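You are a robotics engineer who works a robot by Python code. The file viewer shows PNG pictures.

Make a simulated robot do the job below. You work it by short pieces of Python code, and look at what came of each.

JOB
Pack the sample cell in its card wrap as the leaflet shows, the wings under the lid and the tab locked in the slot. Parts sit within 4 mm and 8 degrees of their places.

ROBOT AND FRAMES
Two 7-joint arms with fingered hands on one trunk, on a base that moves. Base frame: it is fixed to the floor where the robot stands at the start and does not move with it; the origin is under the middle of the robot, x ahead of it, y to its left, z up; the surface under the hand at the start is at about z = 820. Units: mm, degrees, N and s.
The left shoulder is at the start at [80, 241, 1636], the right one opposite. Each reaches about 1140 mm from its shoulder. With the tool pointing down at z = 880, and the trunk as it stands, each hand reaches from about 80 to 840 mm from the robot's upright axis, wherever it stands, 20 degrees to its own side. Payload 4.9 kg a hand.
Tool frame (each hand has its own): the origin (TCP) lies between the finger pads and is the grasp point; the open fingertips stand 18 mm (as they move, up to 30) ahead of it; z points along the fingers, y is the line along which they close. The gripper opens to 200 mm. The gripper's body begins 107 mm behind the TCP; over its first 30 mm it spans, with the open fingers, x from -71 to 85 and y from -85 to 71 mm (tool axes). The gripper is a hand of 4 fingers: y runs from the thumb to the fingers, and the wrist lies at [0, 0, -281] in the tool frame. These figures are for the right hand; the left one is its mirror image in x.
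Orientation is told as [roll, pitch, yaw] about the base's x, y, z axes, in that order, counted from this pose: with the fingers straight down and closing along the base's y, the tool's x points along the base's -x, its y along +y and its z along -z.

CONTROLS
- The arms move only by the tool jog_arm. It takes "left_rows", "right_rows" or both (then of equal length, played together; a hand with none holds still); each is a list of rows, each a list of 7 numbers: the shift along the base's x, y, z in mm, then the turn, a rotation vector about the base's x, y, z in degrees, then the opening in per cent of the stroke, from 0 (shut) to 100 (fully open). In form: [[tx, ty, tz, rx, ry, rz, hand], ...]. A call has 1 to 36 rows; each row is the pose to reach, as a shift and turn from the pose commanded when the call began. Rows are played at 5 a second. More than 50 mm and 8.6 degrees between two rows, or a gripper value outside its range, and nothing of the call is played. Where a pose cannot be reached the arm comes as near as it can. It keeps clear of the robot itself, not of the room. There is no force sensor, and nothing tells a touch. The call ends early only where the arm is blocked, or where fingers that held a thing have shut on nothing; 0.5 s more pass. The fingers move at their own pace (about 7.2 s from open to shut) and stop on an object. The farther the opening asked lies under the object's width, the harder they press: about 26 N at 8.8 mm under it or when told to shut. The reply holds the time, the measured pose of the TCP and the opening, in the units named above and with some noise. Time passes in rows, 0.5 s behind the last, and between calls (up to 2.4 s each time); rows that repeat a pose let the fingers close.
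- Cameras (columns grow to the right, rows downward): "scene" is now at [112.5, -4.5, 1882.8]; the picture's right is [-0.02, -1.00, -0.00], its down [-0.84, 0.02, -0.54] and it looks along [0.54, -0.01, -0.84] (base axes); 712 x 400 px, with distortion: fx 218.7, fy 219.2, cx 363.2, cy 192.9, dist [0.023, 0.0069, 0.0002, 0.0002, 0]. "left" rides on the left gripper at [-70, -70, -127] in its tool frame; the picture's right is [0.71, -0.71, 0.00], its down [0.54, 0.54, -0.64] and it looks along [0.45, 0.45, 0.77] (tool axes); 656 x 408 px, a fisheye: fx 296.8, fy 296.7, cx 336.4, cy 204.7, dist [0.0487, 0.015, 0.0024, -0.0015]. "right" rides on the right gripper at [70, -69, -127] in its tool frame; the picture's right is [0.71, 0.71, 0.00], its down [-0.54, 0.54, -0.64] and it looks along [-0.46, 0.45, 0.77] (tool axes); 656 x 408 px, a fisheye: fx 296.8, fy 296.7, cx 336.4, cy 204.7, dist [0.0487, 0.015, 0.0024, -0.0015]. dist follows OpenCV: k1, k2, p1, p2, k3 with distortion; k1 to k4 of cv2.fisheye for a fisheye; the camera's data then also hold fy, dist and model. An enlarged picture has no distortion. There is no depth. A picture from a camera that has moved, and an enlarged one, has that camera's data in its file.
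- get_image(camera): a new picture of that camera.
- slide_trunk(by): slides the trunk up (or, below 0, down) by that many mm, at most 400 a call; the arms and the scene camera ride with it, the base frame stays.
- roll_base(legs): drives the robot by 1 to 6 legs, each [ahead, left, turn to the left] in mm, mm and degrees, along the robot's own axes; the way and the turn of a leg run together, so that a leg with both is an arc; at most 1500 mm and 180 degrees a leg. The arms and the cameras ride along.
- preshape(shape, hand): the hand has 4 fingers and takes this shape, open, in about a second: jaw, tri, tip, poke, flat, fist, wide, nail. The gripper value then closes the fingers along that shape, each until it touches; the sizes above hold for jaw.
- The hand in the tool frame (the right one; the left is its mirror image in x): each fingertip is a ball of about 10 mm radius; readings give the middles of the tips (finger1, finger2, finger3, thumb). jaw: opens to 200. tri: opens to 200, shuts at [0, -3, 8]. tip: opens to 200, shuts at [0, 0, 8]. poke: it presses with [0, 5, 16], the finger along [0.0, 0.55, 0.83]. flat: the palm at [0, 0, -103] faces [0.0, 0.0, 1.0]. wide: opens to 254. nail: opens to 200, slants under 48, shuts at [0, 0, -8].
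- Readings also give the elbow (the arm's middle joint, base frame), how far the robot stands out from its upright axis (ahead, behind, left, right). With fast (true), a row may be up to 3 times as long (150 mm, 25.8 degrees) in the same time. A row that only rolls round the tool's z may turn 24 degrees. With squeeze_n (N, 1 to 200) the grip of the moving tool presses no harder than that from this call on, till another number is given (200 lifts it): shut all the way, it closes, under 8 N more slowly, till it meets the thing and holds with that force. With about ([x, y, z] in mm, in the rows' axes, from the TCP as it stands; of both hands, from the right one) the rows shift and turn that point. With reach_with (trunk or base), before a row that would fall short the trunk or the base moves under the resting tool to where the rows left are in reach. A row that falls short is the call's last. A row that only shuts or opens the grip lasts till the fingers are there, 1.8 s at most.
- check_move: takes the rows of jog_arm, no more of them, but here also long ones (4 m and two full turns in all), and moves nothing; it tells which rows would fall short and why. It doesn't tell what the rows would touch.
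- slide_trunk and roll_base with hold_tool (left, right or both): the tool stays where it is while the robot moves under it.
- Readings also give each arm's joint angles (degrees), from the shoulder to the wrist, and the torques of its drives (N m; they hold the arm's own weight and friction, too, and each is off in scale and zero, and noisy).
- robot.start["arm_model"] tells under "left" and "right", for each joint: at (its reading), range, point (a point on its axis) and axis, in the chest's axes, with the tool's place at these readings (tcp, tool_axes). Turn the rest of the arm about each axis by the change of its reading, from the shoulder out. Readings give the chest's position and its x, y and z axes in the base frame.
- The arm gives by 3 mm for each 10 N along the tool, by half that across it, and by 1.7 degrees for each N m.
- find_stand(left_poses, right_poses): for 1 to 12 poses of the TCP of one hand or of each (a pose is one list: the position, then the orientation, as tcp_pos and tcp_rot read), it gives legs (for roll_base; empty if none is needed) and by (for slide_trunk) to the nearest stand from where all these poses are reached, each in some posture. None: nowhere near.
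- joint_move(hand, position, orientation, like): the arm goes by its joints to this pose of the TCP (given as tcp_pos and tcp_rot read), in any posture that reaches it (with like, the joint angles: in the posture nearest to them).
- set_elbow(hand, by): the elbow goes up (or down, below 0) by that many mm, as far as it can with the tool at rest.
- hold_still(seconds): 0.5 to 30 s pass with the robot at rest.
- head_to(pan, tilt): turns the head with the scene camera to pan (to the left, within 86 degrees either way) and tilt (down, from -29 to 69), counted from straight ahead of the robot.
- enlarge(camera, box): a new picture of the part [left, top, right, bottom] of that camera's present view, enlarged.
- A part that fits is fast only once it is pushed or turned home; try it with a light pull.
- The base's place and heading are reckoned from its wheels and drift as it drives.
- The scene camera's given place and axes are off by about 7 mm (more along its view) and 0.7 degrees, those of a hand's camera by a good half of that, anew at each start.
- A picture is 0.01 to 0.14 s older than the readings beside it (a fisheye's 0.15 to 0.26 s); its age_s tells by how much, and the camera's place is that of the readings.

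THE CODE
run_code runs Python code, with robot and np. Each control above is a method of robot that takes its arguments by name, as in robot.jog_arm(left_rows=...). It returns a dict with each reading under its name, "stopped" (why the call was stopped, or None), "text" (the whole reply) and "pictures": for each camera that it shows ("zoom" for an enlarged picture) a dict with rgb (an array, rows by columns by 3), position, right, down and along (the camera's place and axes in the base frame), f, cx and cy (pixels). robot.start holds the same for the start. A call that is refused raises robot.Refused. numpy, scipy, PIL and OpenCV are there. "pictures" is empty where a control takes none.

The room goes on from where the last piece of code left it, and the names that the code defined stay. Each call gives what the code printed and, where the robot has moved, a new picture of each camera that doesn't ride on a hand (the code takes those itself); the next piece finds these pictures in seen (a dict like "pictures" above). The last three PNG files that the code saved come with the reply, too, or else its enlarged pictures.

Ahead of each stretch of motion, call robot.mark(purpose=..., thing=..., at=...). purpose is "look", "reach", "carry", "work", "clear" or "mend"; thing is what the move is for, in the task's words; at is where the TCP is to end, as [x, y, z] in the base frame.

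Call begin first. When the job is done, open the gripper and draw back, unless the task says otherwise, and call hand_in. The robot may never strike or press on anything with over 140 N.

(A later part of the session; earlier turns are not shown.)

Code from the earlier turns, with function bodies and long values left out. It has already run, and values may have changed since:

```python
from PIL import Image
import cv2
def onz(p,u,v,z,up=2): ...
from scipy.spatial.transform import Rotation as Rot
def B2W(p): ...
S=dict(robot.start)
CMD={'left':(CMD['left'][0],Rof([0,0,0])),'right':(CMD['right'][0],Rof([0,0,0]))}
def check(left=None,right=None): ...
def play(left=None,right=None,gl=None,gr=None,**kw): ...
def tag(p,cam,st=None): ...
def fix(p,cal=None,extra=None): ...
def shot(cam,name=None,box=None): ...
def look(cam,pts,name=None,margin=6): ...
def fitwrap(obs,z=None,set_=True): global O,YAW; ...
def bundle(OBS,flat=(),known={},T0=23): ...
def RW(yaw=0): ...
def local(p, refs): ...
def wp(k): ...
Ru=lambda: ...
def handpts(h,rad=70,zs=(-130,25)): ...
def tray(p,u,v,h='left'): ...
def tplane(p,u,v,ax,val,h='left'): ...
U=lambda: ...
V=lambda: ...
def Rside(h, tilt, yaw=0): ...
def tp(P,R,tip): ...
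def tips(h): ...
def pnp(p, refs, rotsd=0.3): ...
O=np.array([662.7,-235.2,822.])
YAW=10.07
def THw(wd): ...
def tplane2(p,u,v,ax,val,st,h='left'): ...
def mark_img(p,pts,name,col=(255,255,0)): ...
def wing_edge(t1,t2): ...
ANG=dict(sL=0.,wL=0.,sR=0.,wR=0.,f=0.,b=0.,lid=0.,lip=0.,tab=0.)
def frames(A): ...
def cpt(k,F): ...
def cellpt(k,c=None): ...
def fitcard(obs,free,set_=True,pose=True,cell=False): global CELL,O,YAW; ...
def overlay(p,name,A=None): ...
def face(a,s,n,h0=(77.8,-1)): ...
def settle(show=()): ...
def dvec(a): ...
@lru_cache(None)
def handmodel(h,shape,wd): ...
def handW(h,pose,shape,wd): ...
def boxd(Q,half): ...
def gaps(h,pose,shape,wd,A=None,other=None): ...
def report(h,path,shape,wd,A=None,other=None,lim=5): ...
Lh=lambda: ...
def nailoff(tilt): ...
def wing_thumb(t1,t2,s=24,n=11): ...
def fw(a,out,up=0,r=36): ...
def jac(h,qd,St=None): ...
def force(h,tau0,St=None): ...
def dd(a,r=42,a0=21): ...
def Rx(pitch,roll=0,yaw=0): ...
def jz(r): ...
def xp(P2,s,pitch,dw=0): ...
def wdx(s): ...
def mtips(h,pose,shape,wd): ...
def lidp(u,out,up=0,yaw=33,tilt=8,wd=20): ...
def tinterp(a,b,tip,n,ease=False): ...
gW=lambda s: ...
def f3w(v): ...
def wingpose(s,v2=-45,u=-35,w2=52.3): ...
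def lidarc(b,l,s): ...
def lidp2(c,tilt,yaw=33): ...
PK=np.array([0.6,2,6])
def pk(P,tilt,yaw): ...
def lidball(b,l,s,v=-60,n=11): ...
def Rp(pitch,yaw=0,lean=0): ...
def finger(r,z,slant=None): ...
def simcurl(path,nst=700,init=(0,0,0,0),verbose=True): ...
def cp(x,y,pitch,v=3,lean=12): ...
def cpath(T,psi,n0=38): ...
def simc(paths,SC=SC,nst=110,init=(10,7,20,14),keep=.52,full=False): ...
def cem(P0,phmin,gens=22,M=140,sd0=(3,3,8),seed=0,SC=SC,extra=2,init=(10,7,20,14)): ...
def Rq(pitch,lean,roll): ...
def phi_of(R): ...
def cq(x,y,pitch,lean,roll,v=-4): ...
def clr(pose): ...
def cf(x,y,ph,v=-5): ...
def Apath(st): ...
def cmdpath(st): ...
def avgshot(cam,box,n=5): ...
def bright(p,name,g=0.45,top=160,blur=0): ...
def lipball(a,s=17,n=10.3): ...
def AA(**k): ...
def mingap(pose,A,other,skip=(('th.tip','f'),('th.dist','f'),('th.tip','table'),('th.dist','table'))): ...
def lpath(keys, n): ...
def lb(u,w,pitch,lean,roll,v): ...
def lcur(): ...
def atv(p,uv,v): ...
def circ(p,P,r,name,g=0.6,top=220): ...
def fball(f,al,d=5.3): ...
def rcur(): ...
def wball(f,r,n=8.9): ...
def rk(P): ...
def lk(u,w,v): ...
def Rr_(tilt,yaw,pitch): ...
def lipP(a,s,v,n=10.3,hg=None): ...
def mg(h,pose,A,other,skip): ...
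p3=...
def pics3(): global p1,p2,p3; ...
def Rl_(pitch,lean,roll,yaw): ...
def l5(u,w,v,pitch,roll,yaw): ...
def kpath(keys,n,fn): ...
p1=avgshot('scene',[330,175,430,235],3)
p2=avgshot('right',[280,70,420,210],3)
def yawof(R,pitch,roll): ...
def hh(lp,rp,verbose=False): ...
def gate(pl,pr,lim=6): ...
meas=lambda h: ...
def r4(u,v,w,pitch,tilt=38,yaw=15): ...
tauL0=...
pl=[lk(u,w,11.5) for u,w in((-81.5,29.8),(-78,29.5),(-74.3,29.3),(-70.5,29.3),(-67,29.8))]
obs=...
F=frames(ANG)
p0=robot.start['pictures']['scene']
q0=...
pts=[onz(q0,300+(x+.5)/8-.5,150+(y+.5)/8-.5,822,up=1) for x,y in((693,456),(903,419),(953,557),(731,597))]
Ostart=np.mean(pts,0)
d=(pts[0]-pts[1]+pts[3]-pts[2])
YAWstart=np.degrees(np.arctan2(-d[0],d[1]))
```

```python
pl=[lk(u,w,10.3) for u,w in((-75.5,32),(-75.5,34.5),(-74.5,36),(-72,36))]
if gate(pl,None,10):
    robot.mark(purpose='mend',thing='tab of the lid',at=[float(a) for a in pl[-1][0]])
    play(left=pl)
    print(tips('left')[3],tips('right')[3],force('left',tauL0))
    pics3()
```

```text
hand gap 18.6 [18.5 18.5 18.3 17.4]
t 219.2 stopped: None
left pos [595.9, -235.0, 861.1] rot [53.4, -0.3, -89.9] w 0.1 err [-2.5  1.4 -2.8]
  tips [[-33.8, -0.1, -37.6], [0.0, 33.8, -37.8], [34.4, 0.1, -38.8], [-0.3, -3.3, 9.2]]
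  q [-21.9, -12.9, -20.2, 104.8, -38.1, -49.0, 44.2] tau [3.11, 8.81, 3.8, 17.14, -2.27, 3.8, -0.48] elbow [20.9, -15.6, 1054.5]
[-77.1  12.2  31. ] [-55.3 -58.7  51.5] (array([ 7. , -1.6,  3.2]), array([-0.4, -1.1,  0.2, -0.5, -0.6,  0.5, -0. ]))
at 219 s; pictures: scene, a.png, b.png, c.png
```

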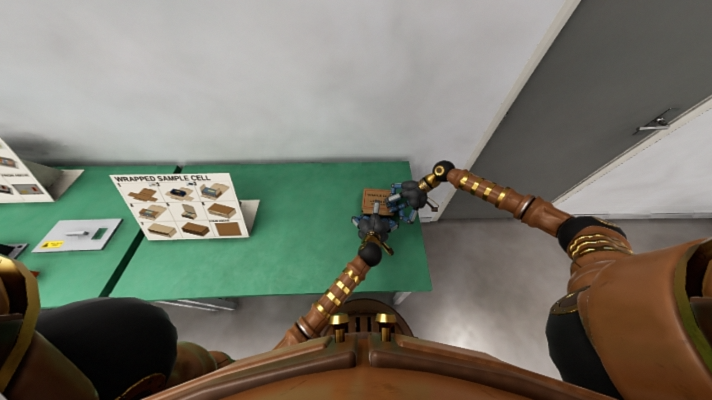

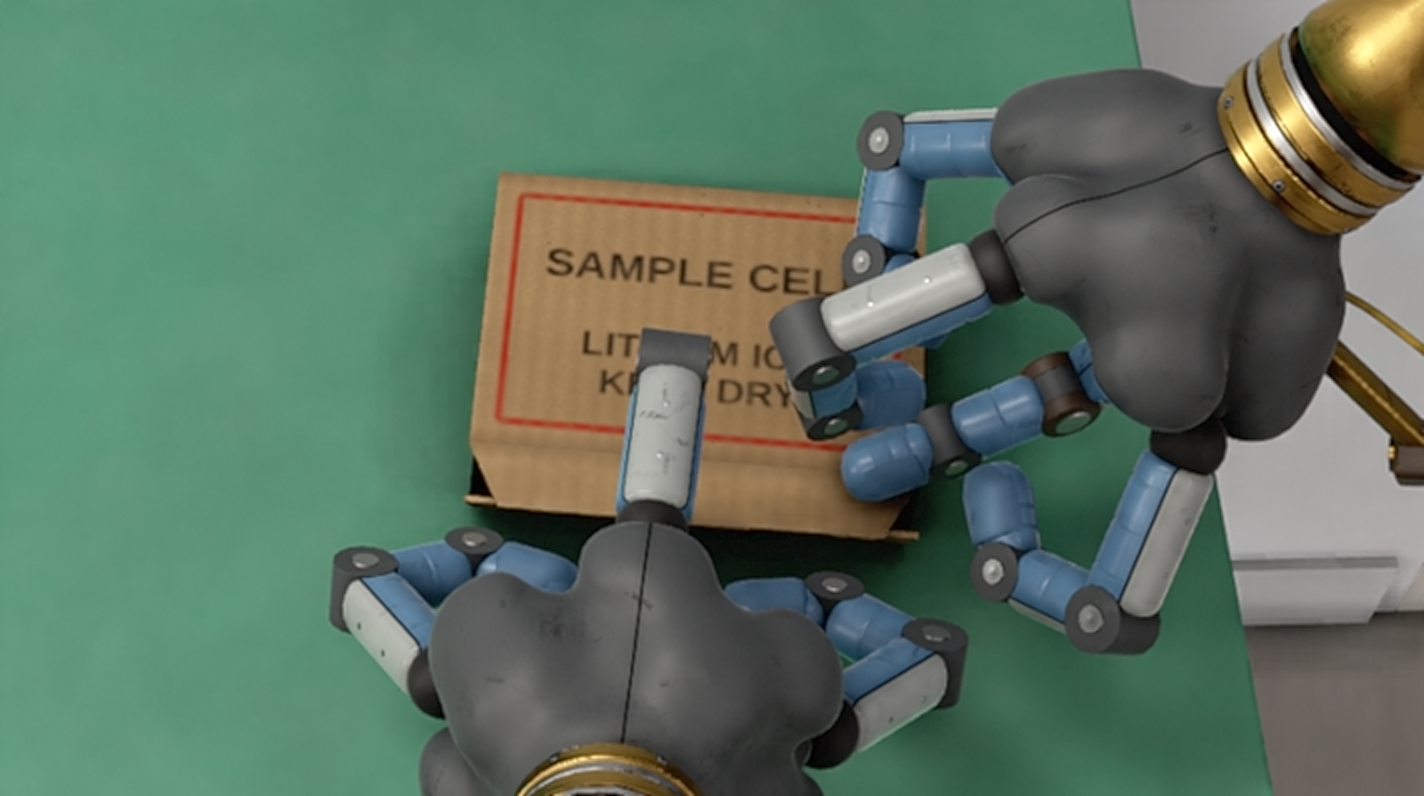

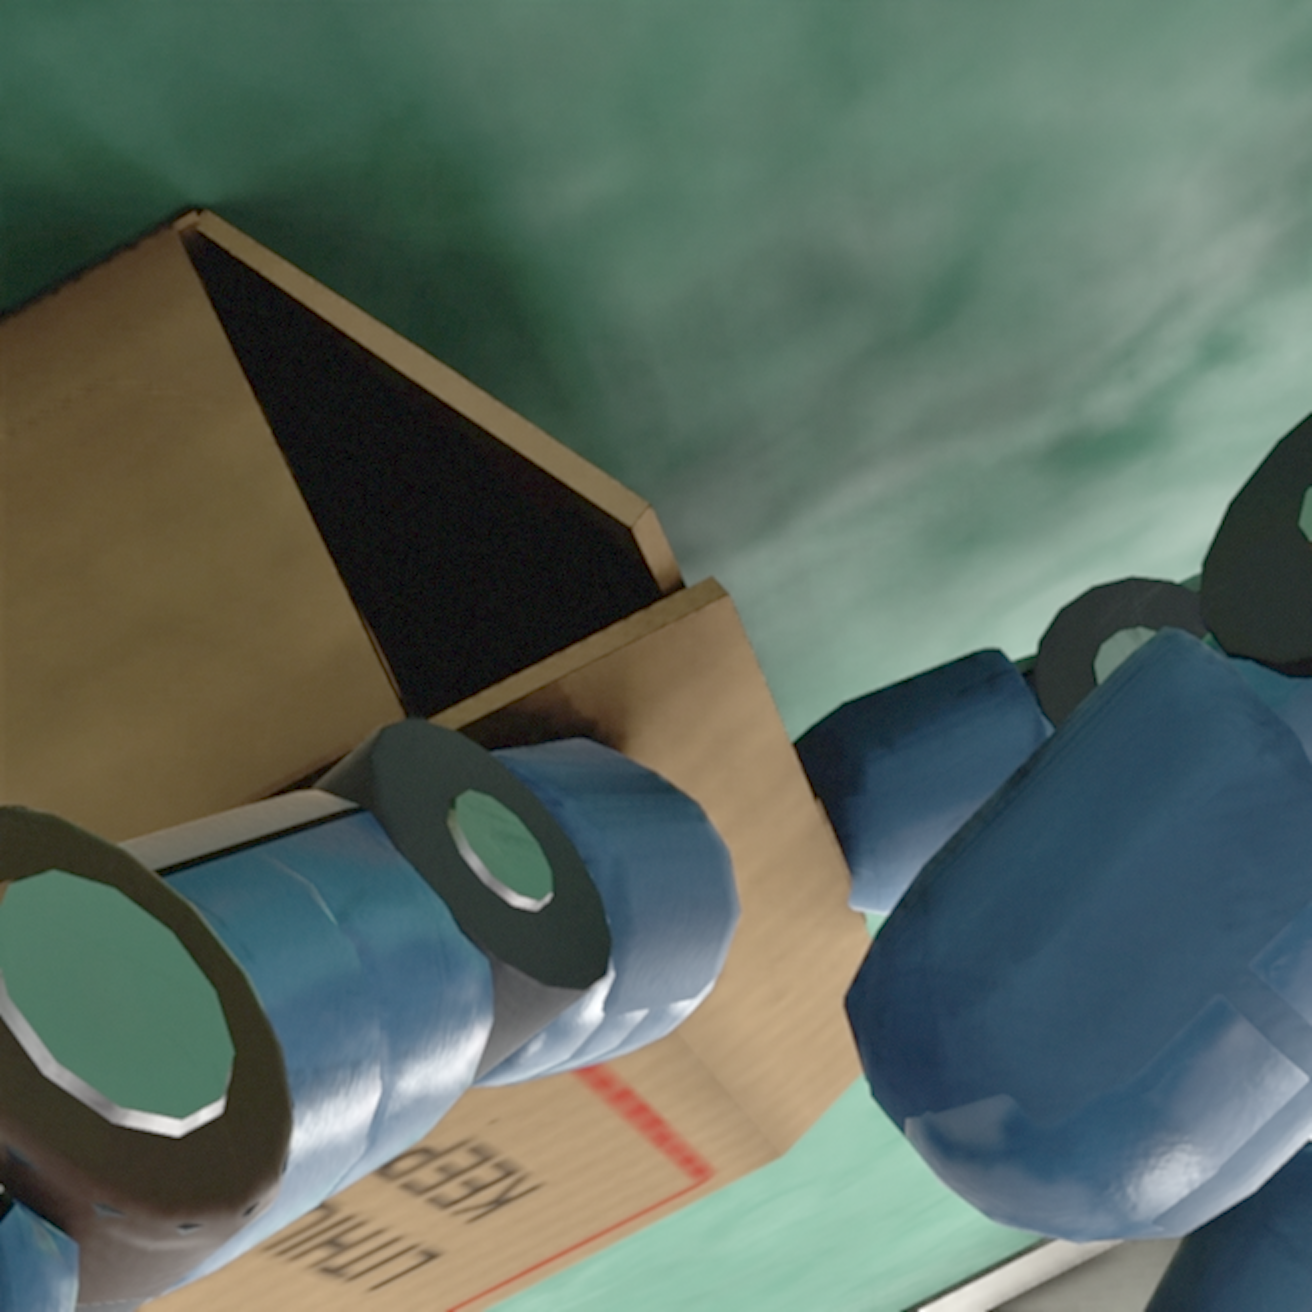

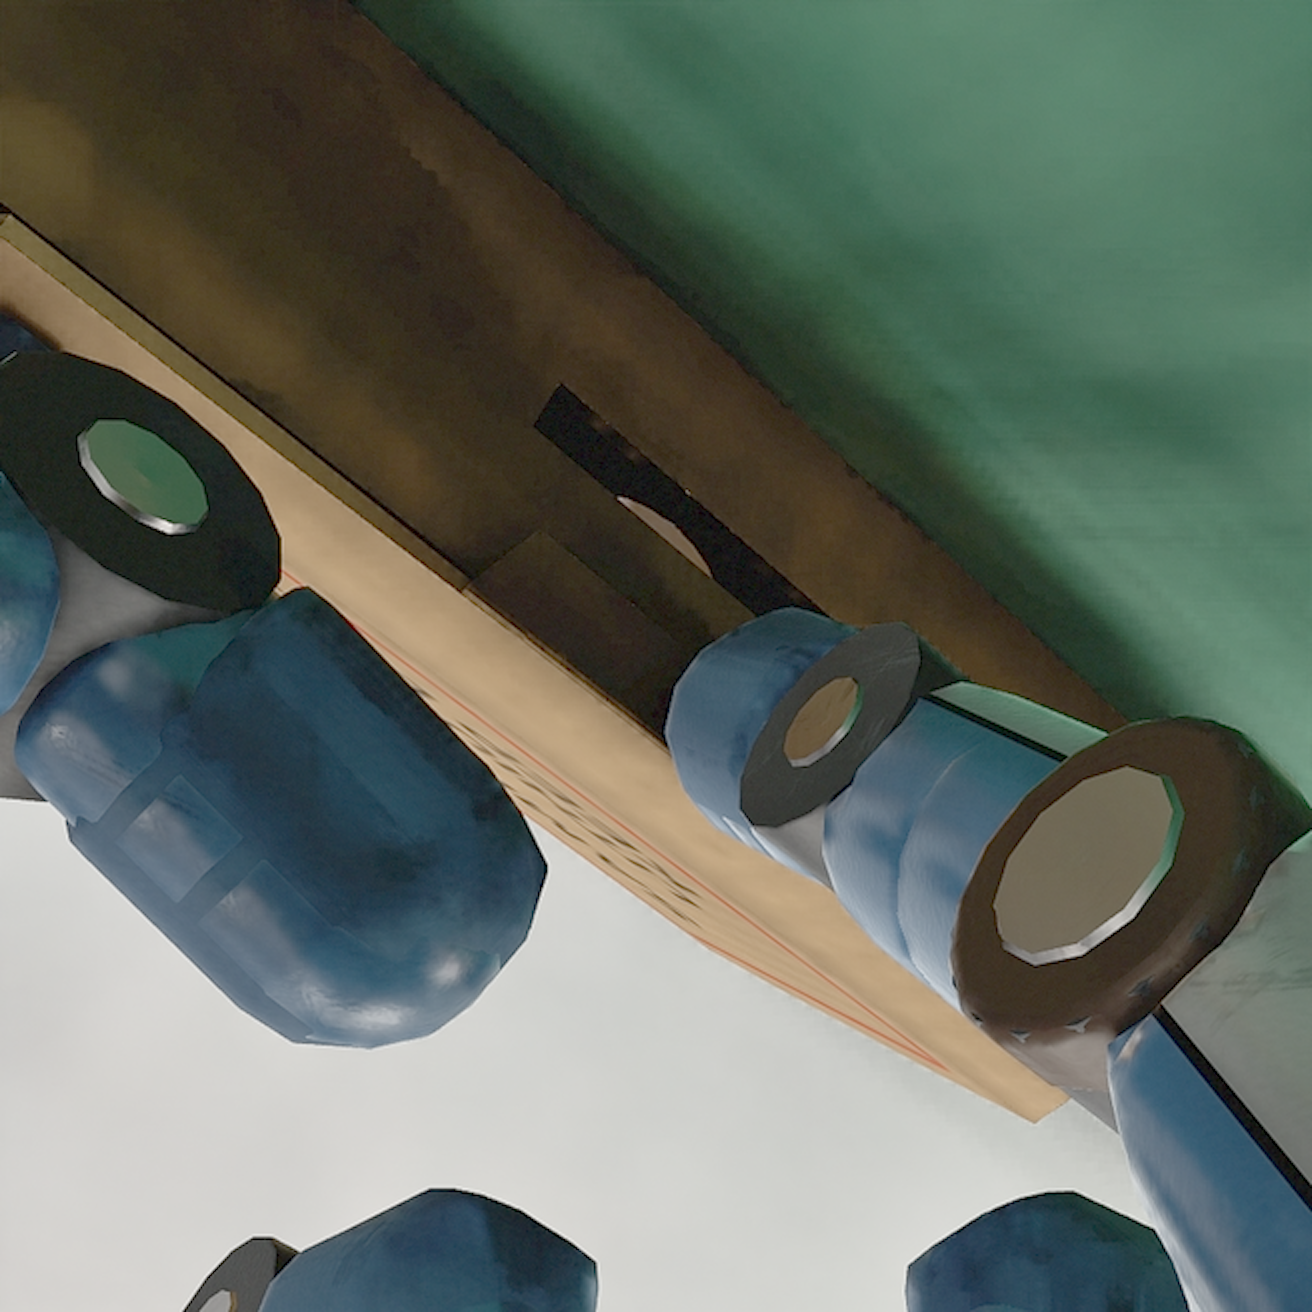

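```python
obs=[('lidL-',p1,(470,442)),('lipL-',p1,(496,506)),('lipR-',p1,(884,538)),('backL-',p1,(499,172)),('fL.',p1,(465,499)),('fR.',p1,(918,536)),
('lidL-',p2,(781,1156)),('lipR.',p2,(719,585)),('bFR.',p2,(195,221)),('fR.',p2,(641,516)),
('slot2-',p3,(562,383)),('slot1-',p3,(533,426)),('tabR-',p3,(545,530)),('tabR0-',p3,(463,592)),('lidL-',p3,(1035,1122))]
fitcard(obs,['f','b','lid','lip','tab'],set_=True)
print(O,YAW,tips('left')[3],tips('right')[3],lcur(),rcur())
RR=CMD['right'][1]; P0=rcur(); u,w,v=lcur()
pr=[rk(P) for P in(P0+[0,0,2],P0+[1,0,7],[-52,-55,55],[-45,-52,58],[-38,-49,61],[-33,-47,67],[-32,-46,74],[-33,-46,79])]
pl=[lk(*k) for k in((u-5,w,v),(u-14,w+1,v+2),(-100,40,v+5),(-106,44,v+8),(-108,46,v+9))]
if gate(pl,pr,10):
    robot.mark(purpose='mend',thing='lid of the card wrap',at=[float(a) for a in pr[-1][0]])
    play(left=pl,right=pr)
    print(tips('left')[3],tips('right')[3]); tauL0=np.array(S['left_joint torques'])
    pics3()
```

```text
pose d [ 3.4 -2.5 -2.6] cell [ 3.6  0.2 -0.3] {'f': (64.3, 0.5), 'b': (82.5, 0.5), 'lid': (97.9, 0.5), 'lip': (11.8, 1.0), 'tab': (99.6, 5.0)} cam shifts {('scene', 219.2): array([ 0.1, -0.6, -0. ]), ('right', 219.2): array([ 0.2,  3.2, -0.5]), ('left', 219.2): array([-0.8,  1.1, -1.3])} worst bFR. 2.0
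[ 682.9 -241.7  822. ] 3.3506041756745115 [-81.   11.1  31. ] [-56.1 -58.8  51.5] (np.float64(-75.84854947779247), np.float64(36.000000000000036), np.float64(9.304289022278086)) [-57.8 -58.   42. ]
hand gap 17.4 [18.5 21.3 27.9 36.6 44.  48.8 51.6 52.3]
t 221.5 stopped: None
left pos [566.7, -226.8, 875.3] rot [53.5, -0.4, -90.0] w 0.1 err [0.9 2.5 1.4]
  tips [[-33.8, -0.1, -37.6], [0.0, 33.8, -37.8], [34.4, 0.1, -38.8], [0.5, -0.3, 8.9]]
  q [-22.2, -17.2, -20.1, 109.9, -39.1, -49.5, 43.4] tau [2.26, 3.89, 1.91, 13.83, -0.74, 1.69, -0.47] elbow [-14.7, -3.4, 1053.2]
right pos [654.2, -294.7, 907.9] rot [37.6, -1.9, 25.6] w 0.1 err [-1.1 -0.7  3.3]
  tips [[34.1, 0.4, -37.9], [0.7, 34.5, -39.4], [-34.5, -0.1, -39.0], [0.7, -0.6, 8.2]]
  q [57.5, 58.2, -106.2, 90.3, 94.5, -62.2, -78.9] tau [0.51, 21.19, 12.08, 5.13, 1.33, 0.44, 0.02] elbow [442.8, -738.4, 1249.8]
[-108.1   21.7   47.8] [-33.9 -47.3  79. ]
at 221 s; pictures: scene, a.png, b.png, c.png
```

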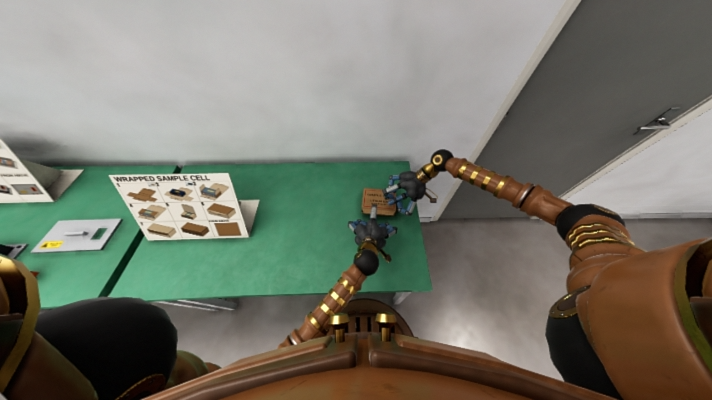

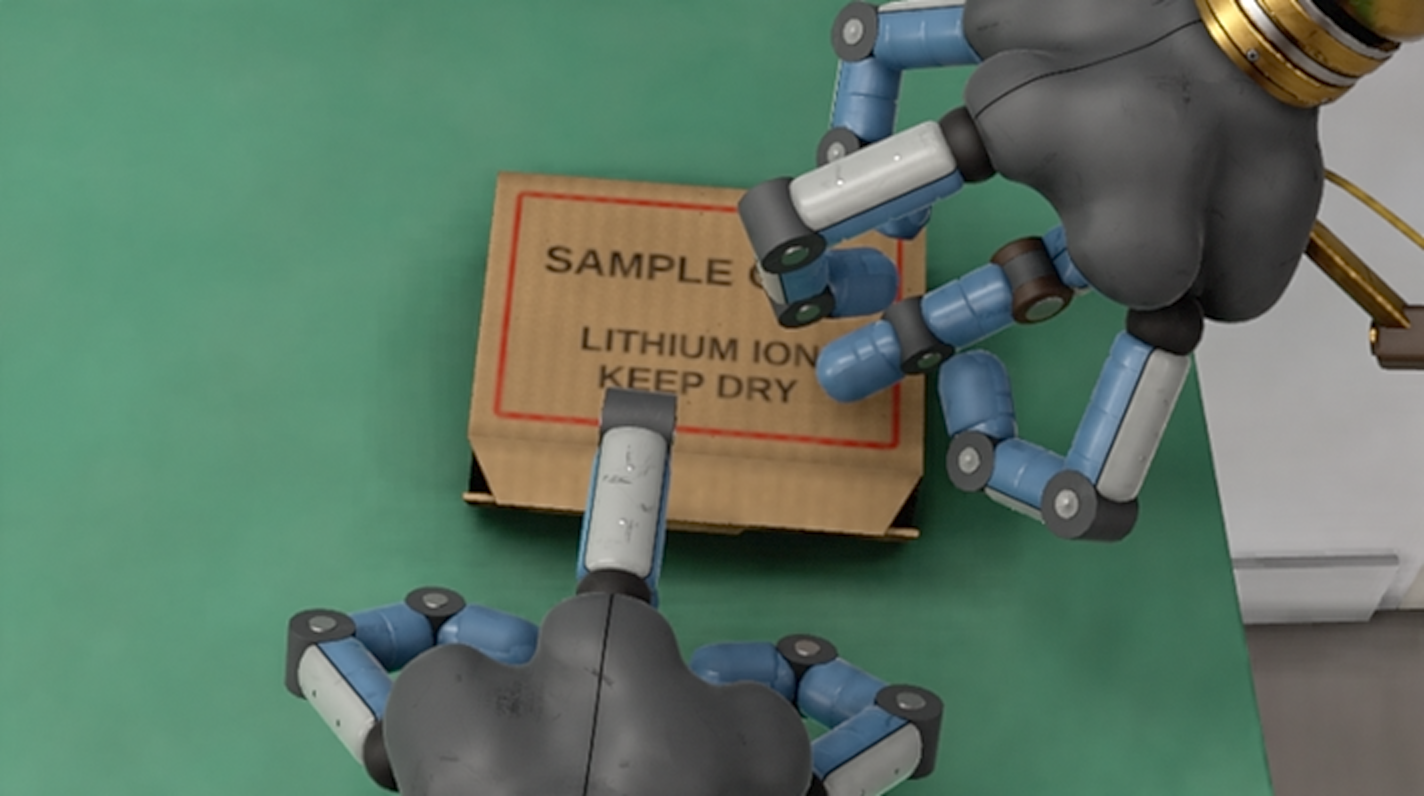

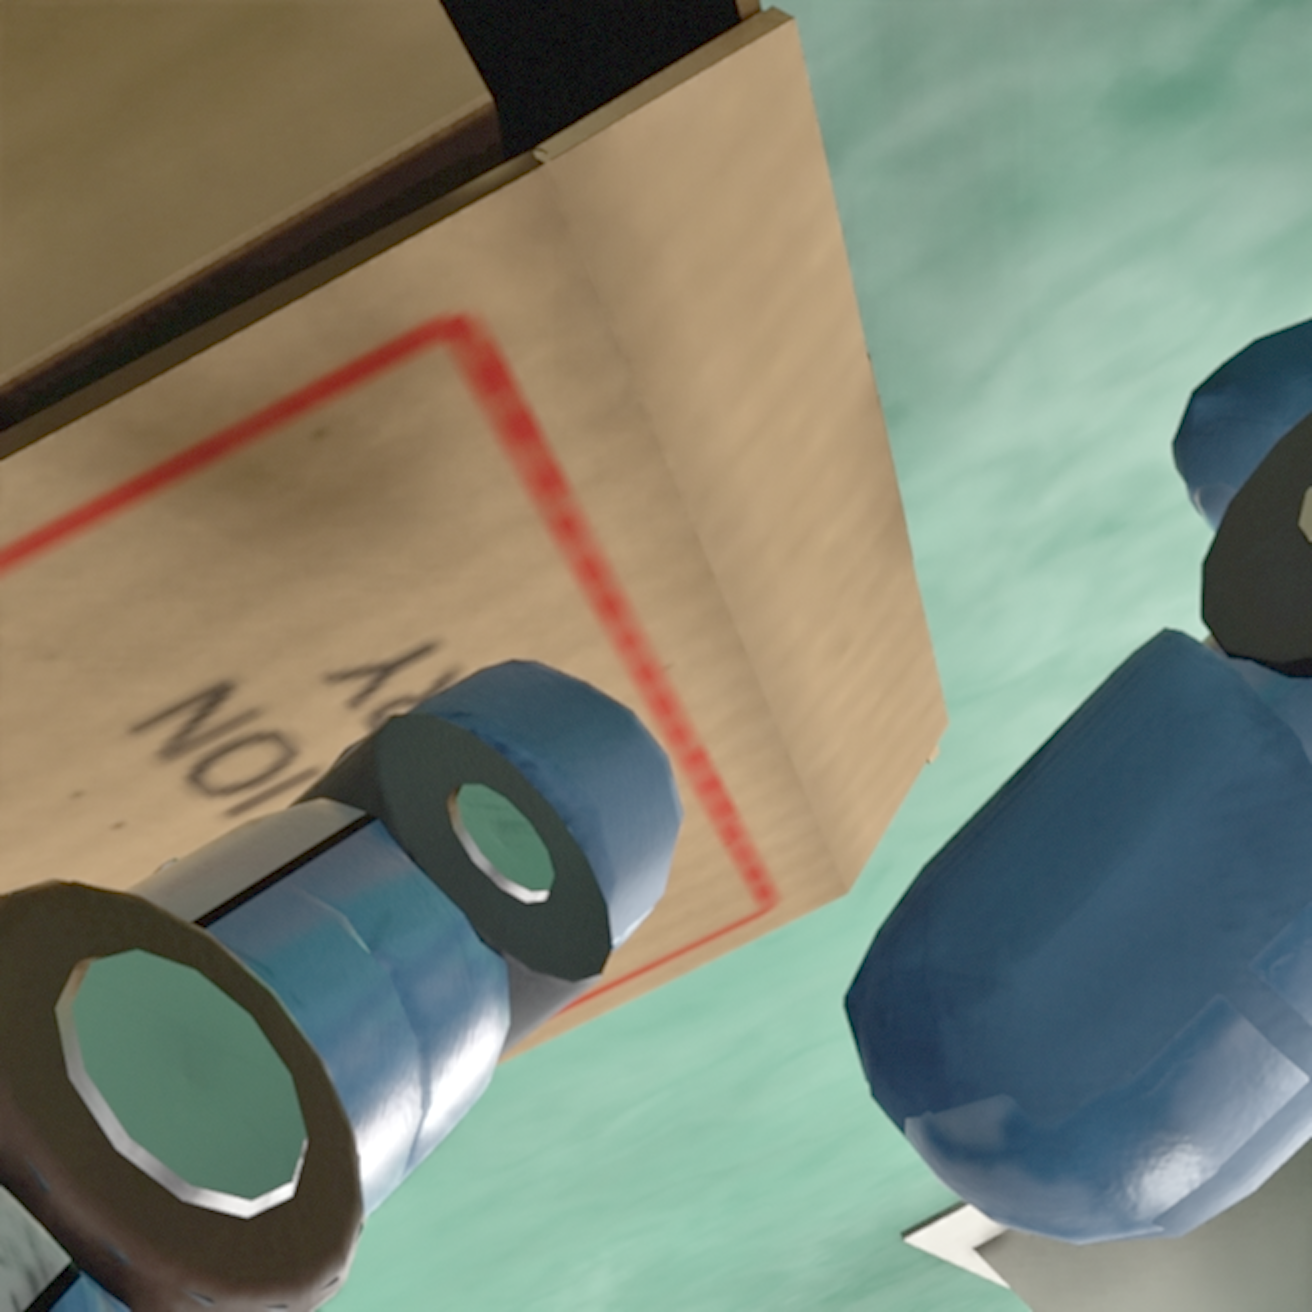

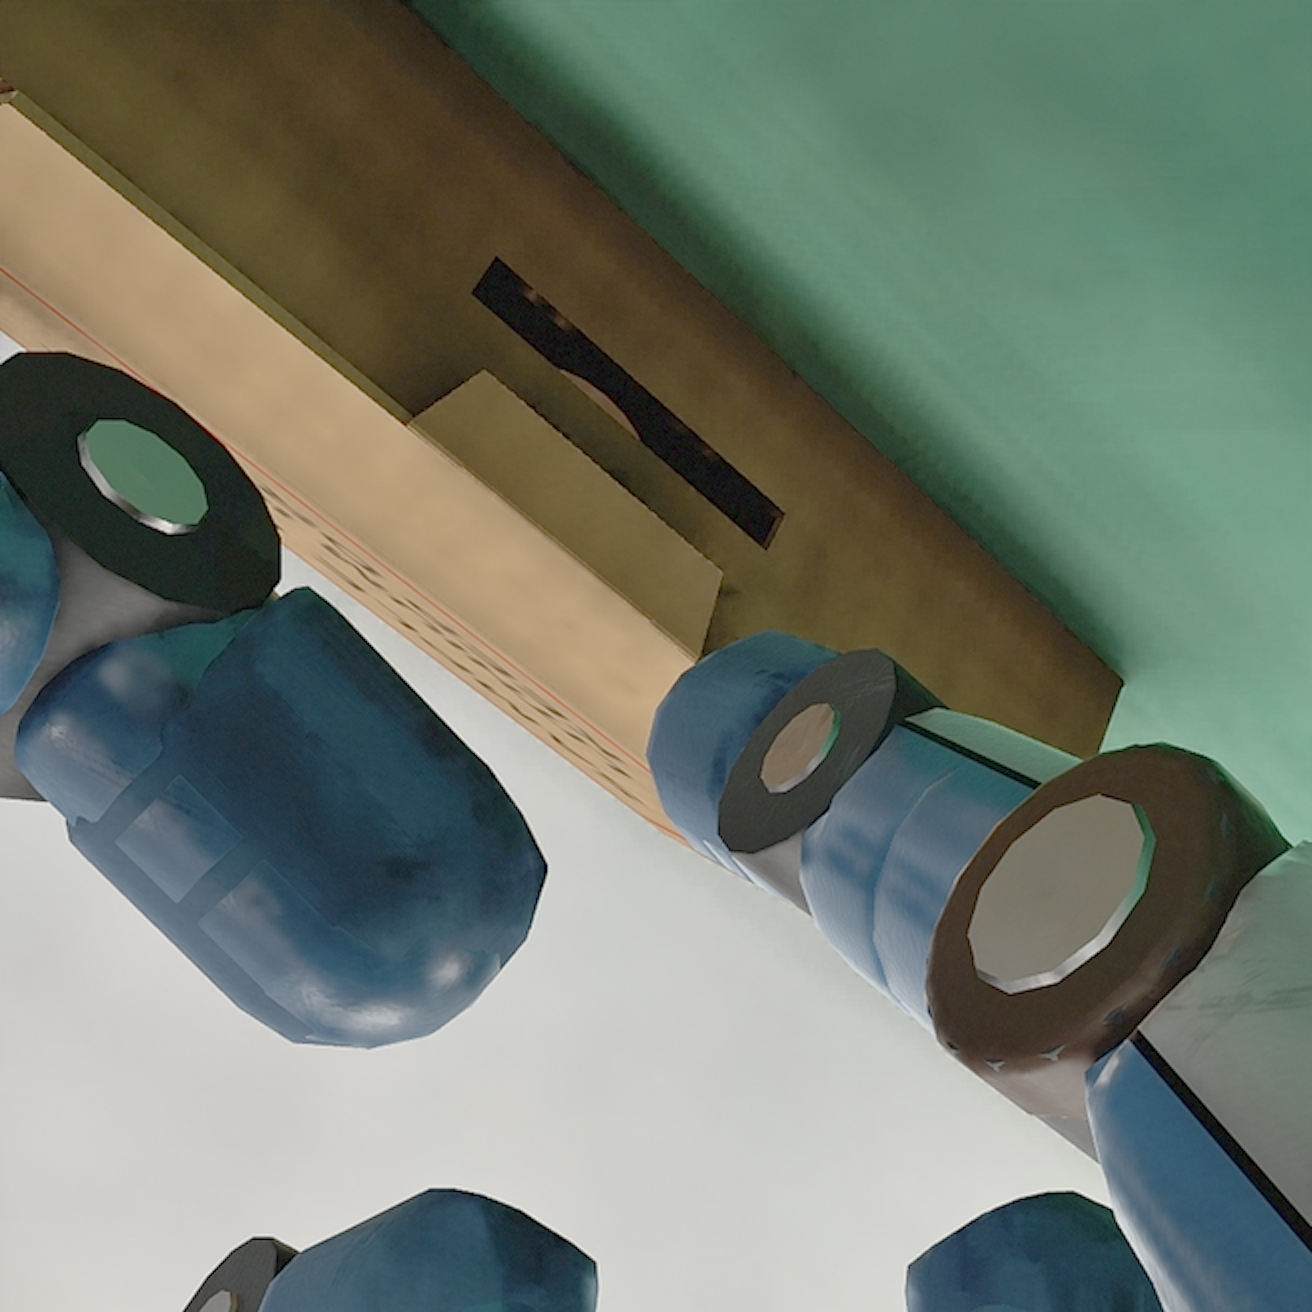

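```python
obs=[('lidL-',p1,(468,436)),('lidR-',p1,(922,474)),('lipL-',p1,(496,503)),('lipR-',p1,(884,535)),('backL-',p1,(498,171)),('fL.',p1,(463,497)),('fR.',p1,(919,534)),
('lidL-',p2,(846,893)),('lipR.',p2,(783,15)),('lidR.',p2,(541,155)),('lipL-',p2,(948,720)),
('slot2-',p3,(497,256)),('slot1-',p3,(471,293)),('slot3-',p3,(786,514)),('slot4-',p3,(766,550)),('tabR-',p3,(484,369)),('tabR0-',p3,(407,425)),('tabL-',p3,(723,572)),('bFL-',p3,(1121,680))]
fitcard(obs,['f','b','lid','lip','tab'],set_=True)
F=frames(ANG)
for k in('fL.','lidL.','lipL.','tabL.'): print(k,cpt(k,F))
u,w,v=lcur(); y0=yawof(CMD['left'][1],53,-12)[2]; print(u,w,v,y0)
pl=kpath([(0,u,w,v,53,-12,y0),(1.5,-101,34,29,53,-12,0),(3,-87,22.5,35,53,-12,-3),(4,-78,21,35,53,-12,-3),(5,-72.5,22.5,35,53,-12,-3),(6,-68,25,35,53,-12,-3)],6,l5)
P0=rcur(); yr=Rot.from_matrix(CMD['right'][1]@Rr_(38,15,2).T).as_rotvec(degrees=True); print(yr)
pr=tinterp(CMD['right'],r4(-41,-54,76,2),PK,4,True)
report('left',pl,'poke',20,None,None,lim=5)
if gate(pl,pr,10) and check(left=pl,right=pr):
    robot.mark(purpose='mend',thing='front wall of the card wrap',at=[float(a) for a in pl[-1][0]])
    play(left=pl,right=pr)
    print(tips('left')[3],tips('right')[3])
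    pics3()
```

```text
pose d [ 2.1 -0.4 -0.3] cell [ 3.6  0.2 -0.3] {'f': (62.5, 1.0), 'b': (85.2, 1.1), 'lid': (93.3, 1.1), 'lip': (27.2, 1.0), 'tab': (82.7, 4.8)} cam shifts {('scene', 221.5): array([ 0.1, -0.6, -0. ]), ('right', 221.5): array([ 0.6,  3.8, -0.7]), ('left', 221.5): array([-1.3,  0.3, -0.8])} worst lipR. 2.2
fL. [-72.9  77.1  36.8]
lidL. [-54.3  77.5  46.8]
lipL. [-74.9  65.6  36.9]
tabL. [-71.9  17.2  28.2]
-110.15967274215726 46.00000000000005 18.052205936937245 4.25396381418941
[-0.  -0.   7.8]
left th.tip-f -9.8@5; th.dist-f -4.8@5; th.dist-lip -3.4@5; th.tip-lip -1.8@5
hand gap 52.3 [53.1 54.3 54.3 51.4 49.  47.2]
Traceback (most recent call last):
  File "code193", line 12, in <module>
    if gate(pl,pr,10) and check(left=pl,right=pr):
                          ~~~~~^^^^^^^^^^^^^^^^^^
  File "code11", line 22, in check
    t=robot.check_move(**kw)['text']; print(t); return t.startswith('every row is in reach')
      ~~~~~~~~~~~~~~~~^^^^^^
Refused: give rows for one hand, or as many for the one as for the other
at 221 s; pictures: none, as the robot has not moved
```

```python
def pad(a,b):
    n=max(len(a),len(b)); return a+[a[-1]]*(n-len(a)), b+[b[-1]]*(n-len(b))
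pl,pr=pad(pl,pr)
if gate(pl,pr,10) and check(left=pl,right=pr):
    robot.mark(purpose='mend',thing='front wall of the card wrap',at=[float(a) for a in pl[-1][0]])
    play(left=pl,right=pr)
    print(tips('left')[3],tips('right')[3])
    p1=avgshot('scene',[330,175,430,235],3); bright(p1,'a.png',g=0.7,top=230)
    p2=avgshot('right',[270,50,440,220],3); bright(p2,'b.png',g=.5,top=220)
    p3=avgshot('left',[200,70,420,290],3); bright(p3,'c.png',g=.45,top=220)
```

```text
hand gap 52.3 [53.1 54.3 54.3 51.4 49.  47.2]
every row is in reach
left fingertips at the last pose, as now bent (base frame): [[572.0, -238.0, 876.0], [597.0, -207.0, 903.0], [580.0, -170.0, 876.0], [614.0, -209.0, 848.0]]
right fingertips at the last pose, as now bent (base frame): [[622.0, -337.0, 932.0], [645.0, -300.0, 955.0], [687.0, -316.0, 935.0], [647.0, -298.0, 896.0]]
t 223.1 stopped: None
left pos [606.3, -207.4, 853.5] rot [53.3, -0.3, -97.2] w 0.1 err [-0.8  1.9  0.6]
  tips [[-33.8, -0.1, -37.6], [0.0, 33.8, -37.8], [34.4, 0.1, -38.8], [0.3, -1.0, 8.2]]
  q [-24.0, -15.0, -11.0, 106.1, -24.2, -41.3, 27.6] tau [3.81, 5.24, 4.36, 15.12, -0.76, 2.27, -0.5] elbow [6.0, -2.1, 1052.9]
right pos [648.0, -302.8, 901.9] rot [37.8, -1.7, 18.1] w 0.1 err [-0.9  0.   0.3]
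  tips [[34.1, 0.4, -37.9], [0.7, 34.5, -39.4], [-34.5, -0.1, -39.0], [-0.4, 0.3, 8.6]]
  q [62.3, 57.2, -108.4, 94.5, 90.6, -58.4, -71.4] tau [0.43, 19.16, 11.71, 4.86, 1.19, 0.55, -0.08] elbow [416.9, -755.0, 1242.9]
[-70.8  37.8  25.8] [-41.  -53.4  73.3]
at 223 s; pictures: scene, a.png, b.png, c.png
```

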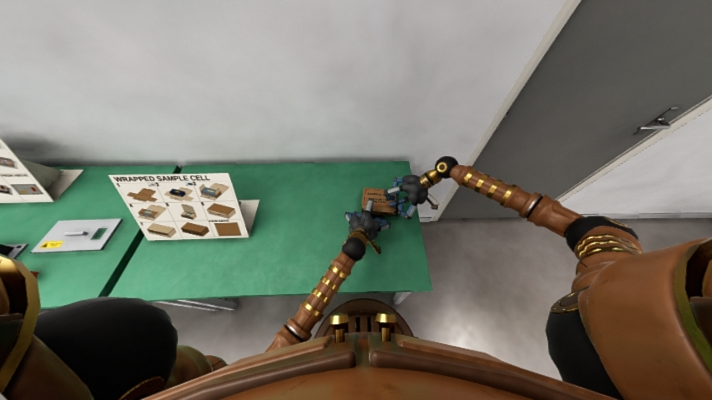

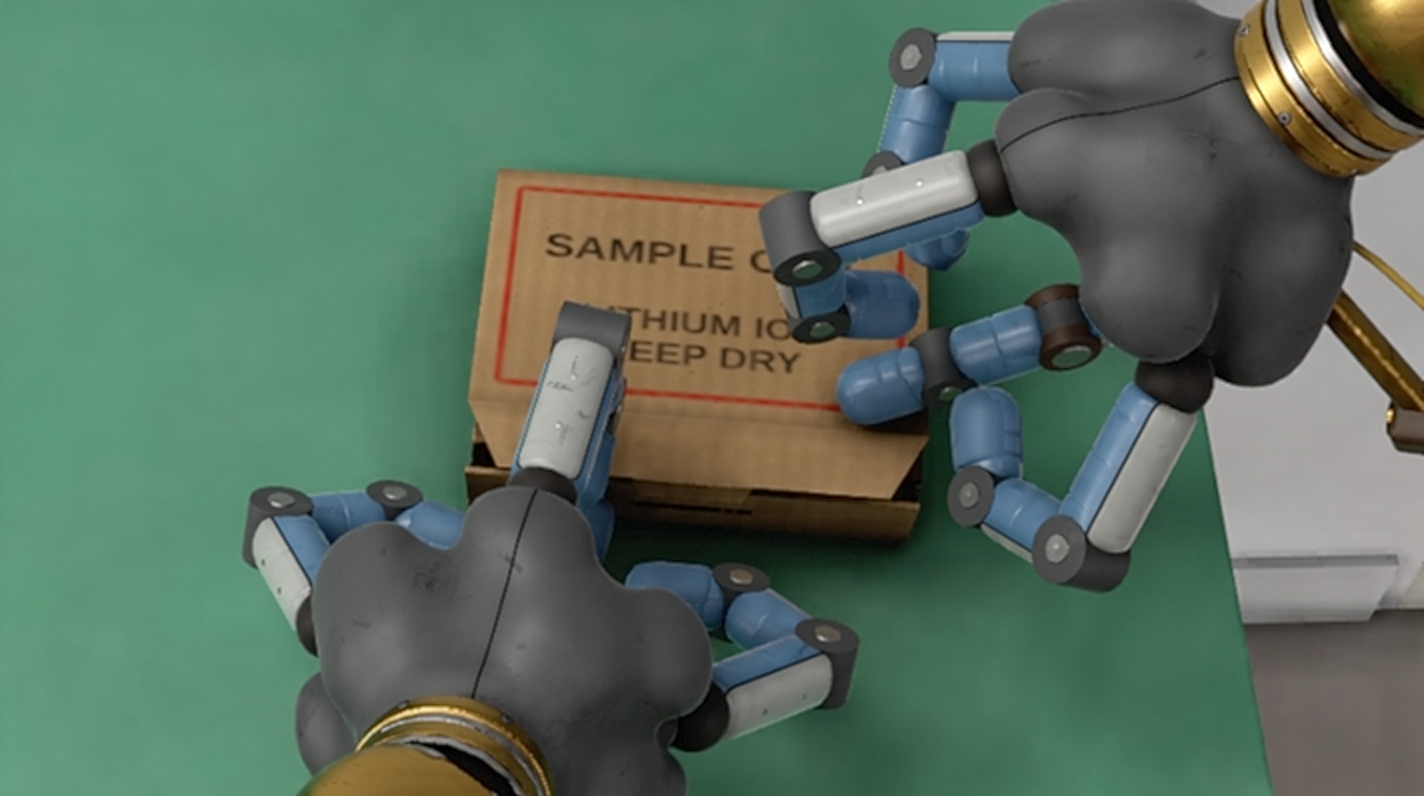

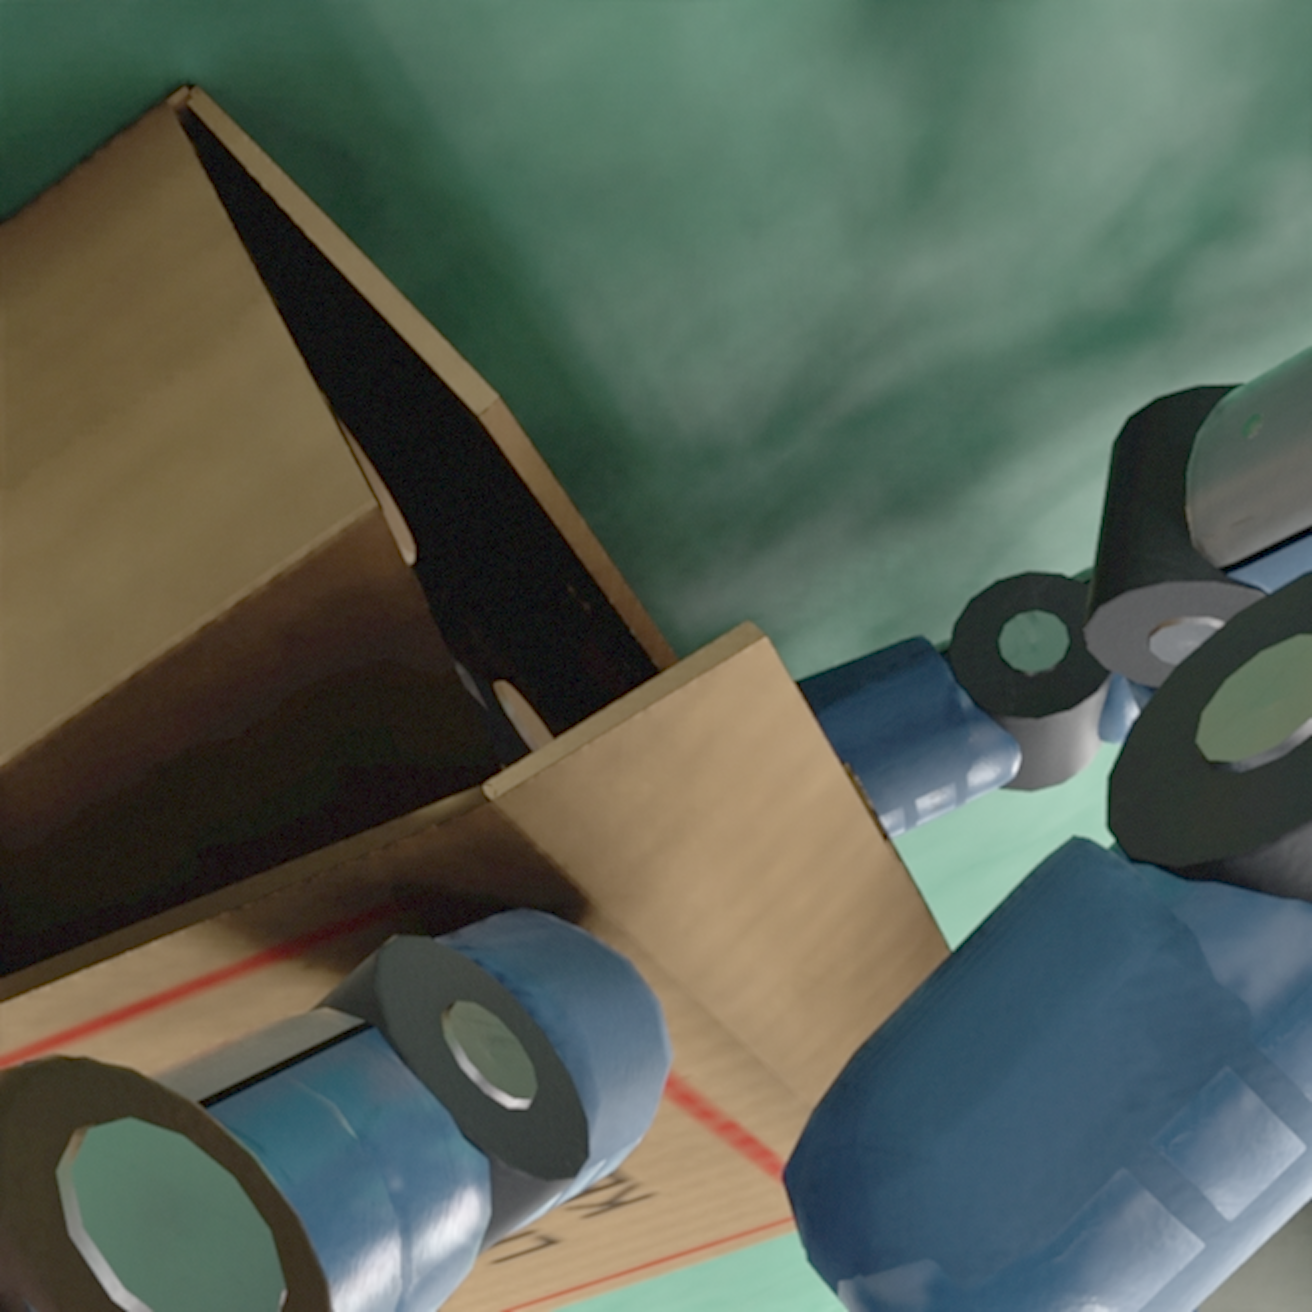

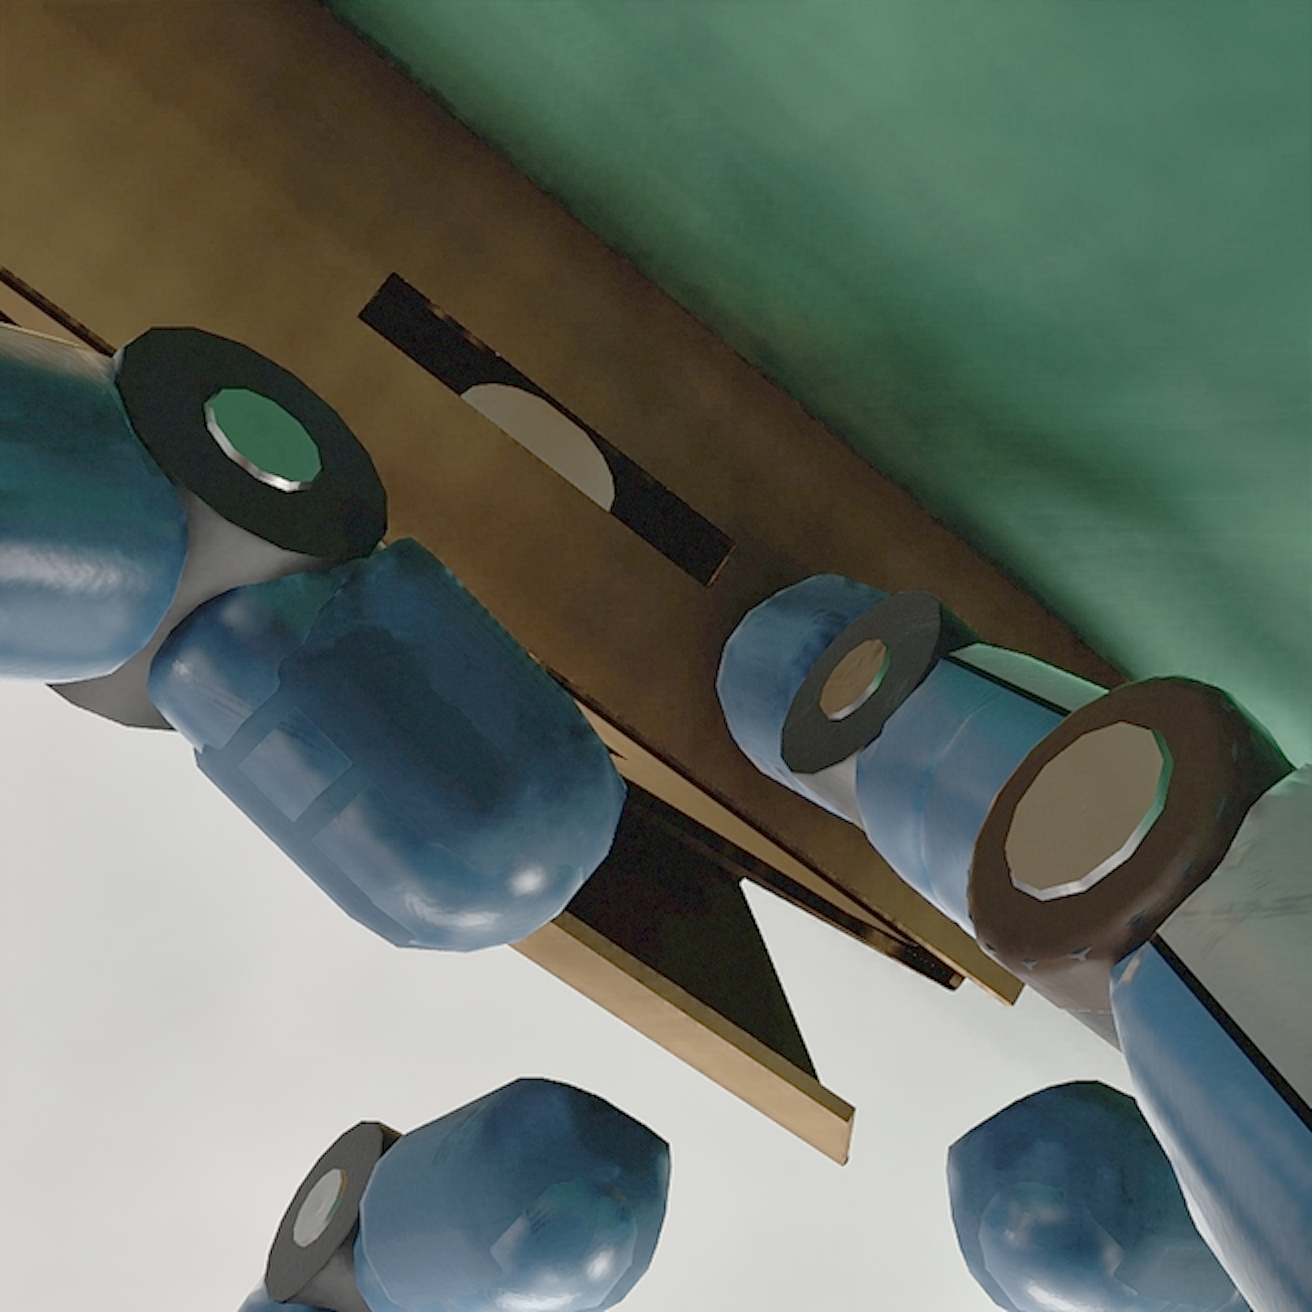

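```python
p5=avgshot('right',[355,125,405,175],8); bright(p5,'b.png',g=.6,top=220)
p6=avgshot('scene',[365,203,397,221],10); bright(p6,'a.png',g=.55,top=200)
```

```text
at 223 s; pictures: b.png, a.png
```

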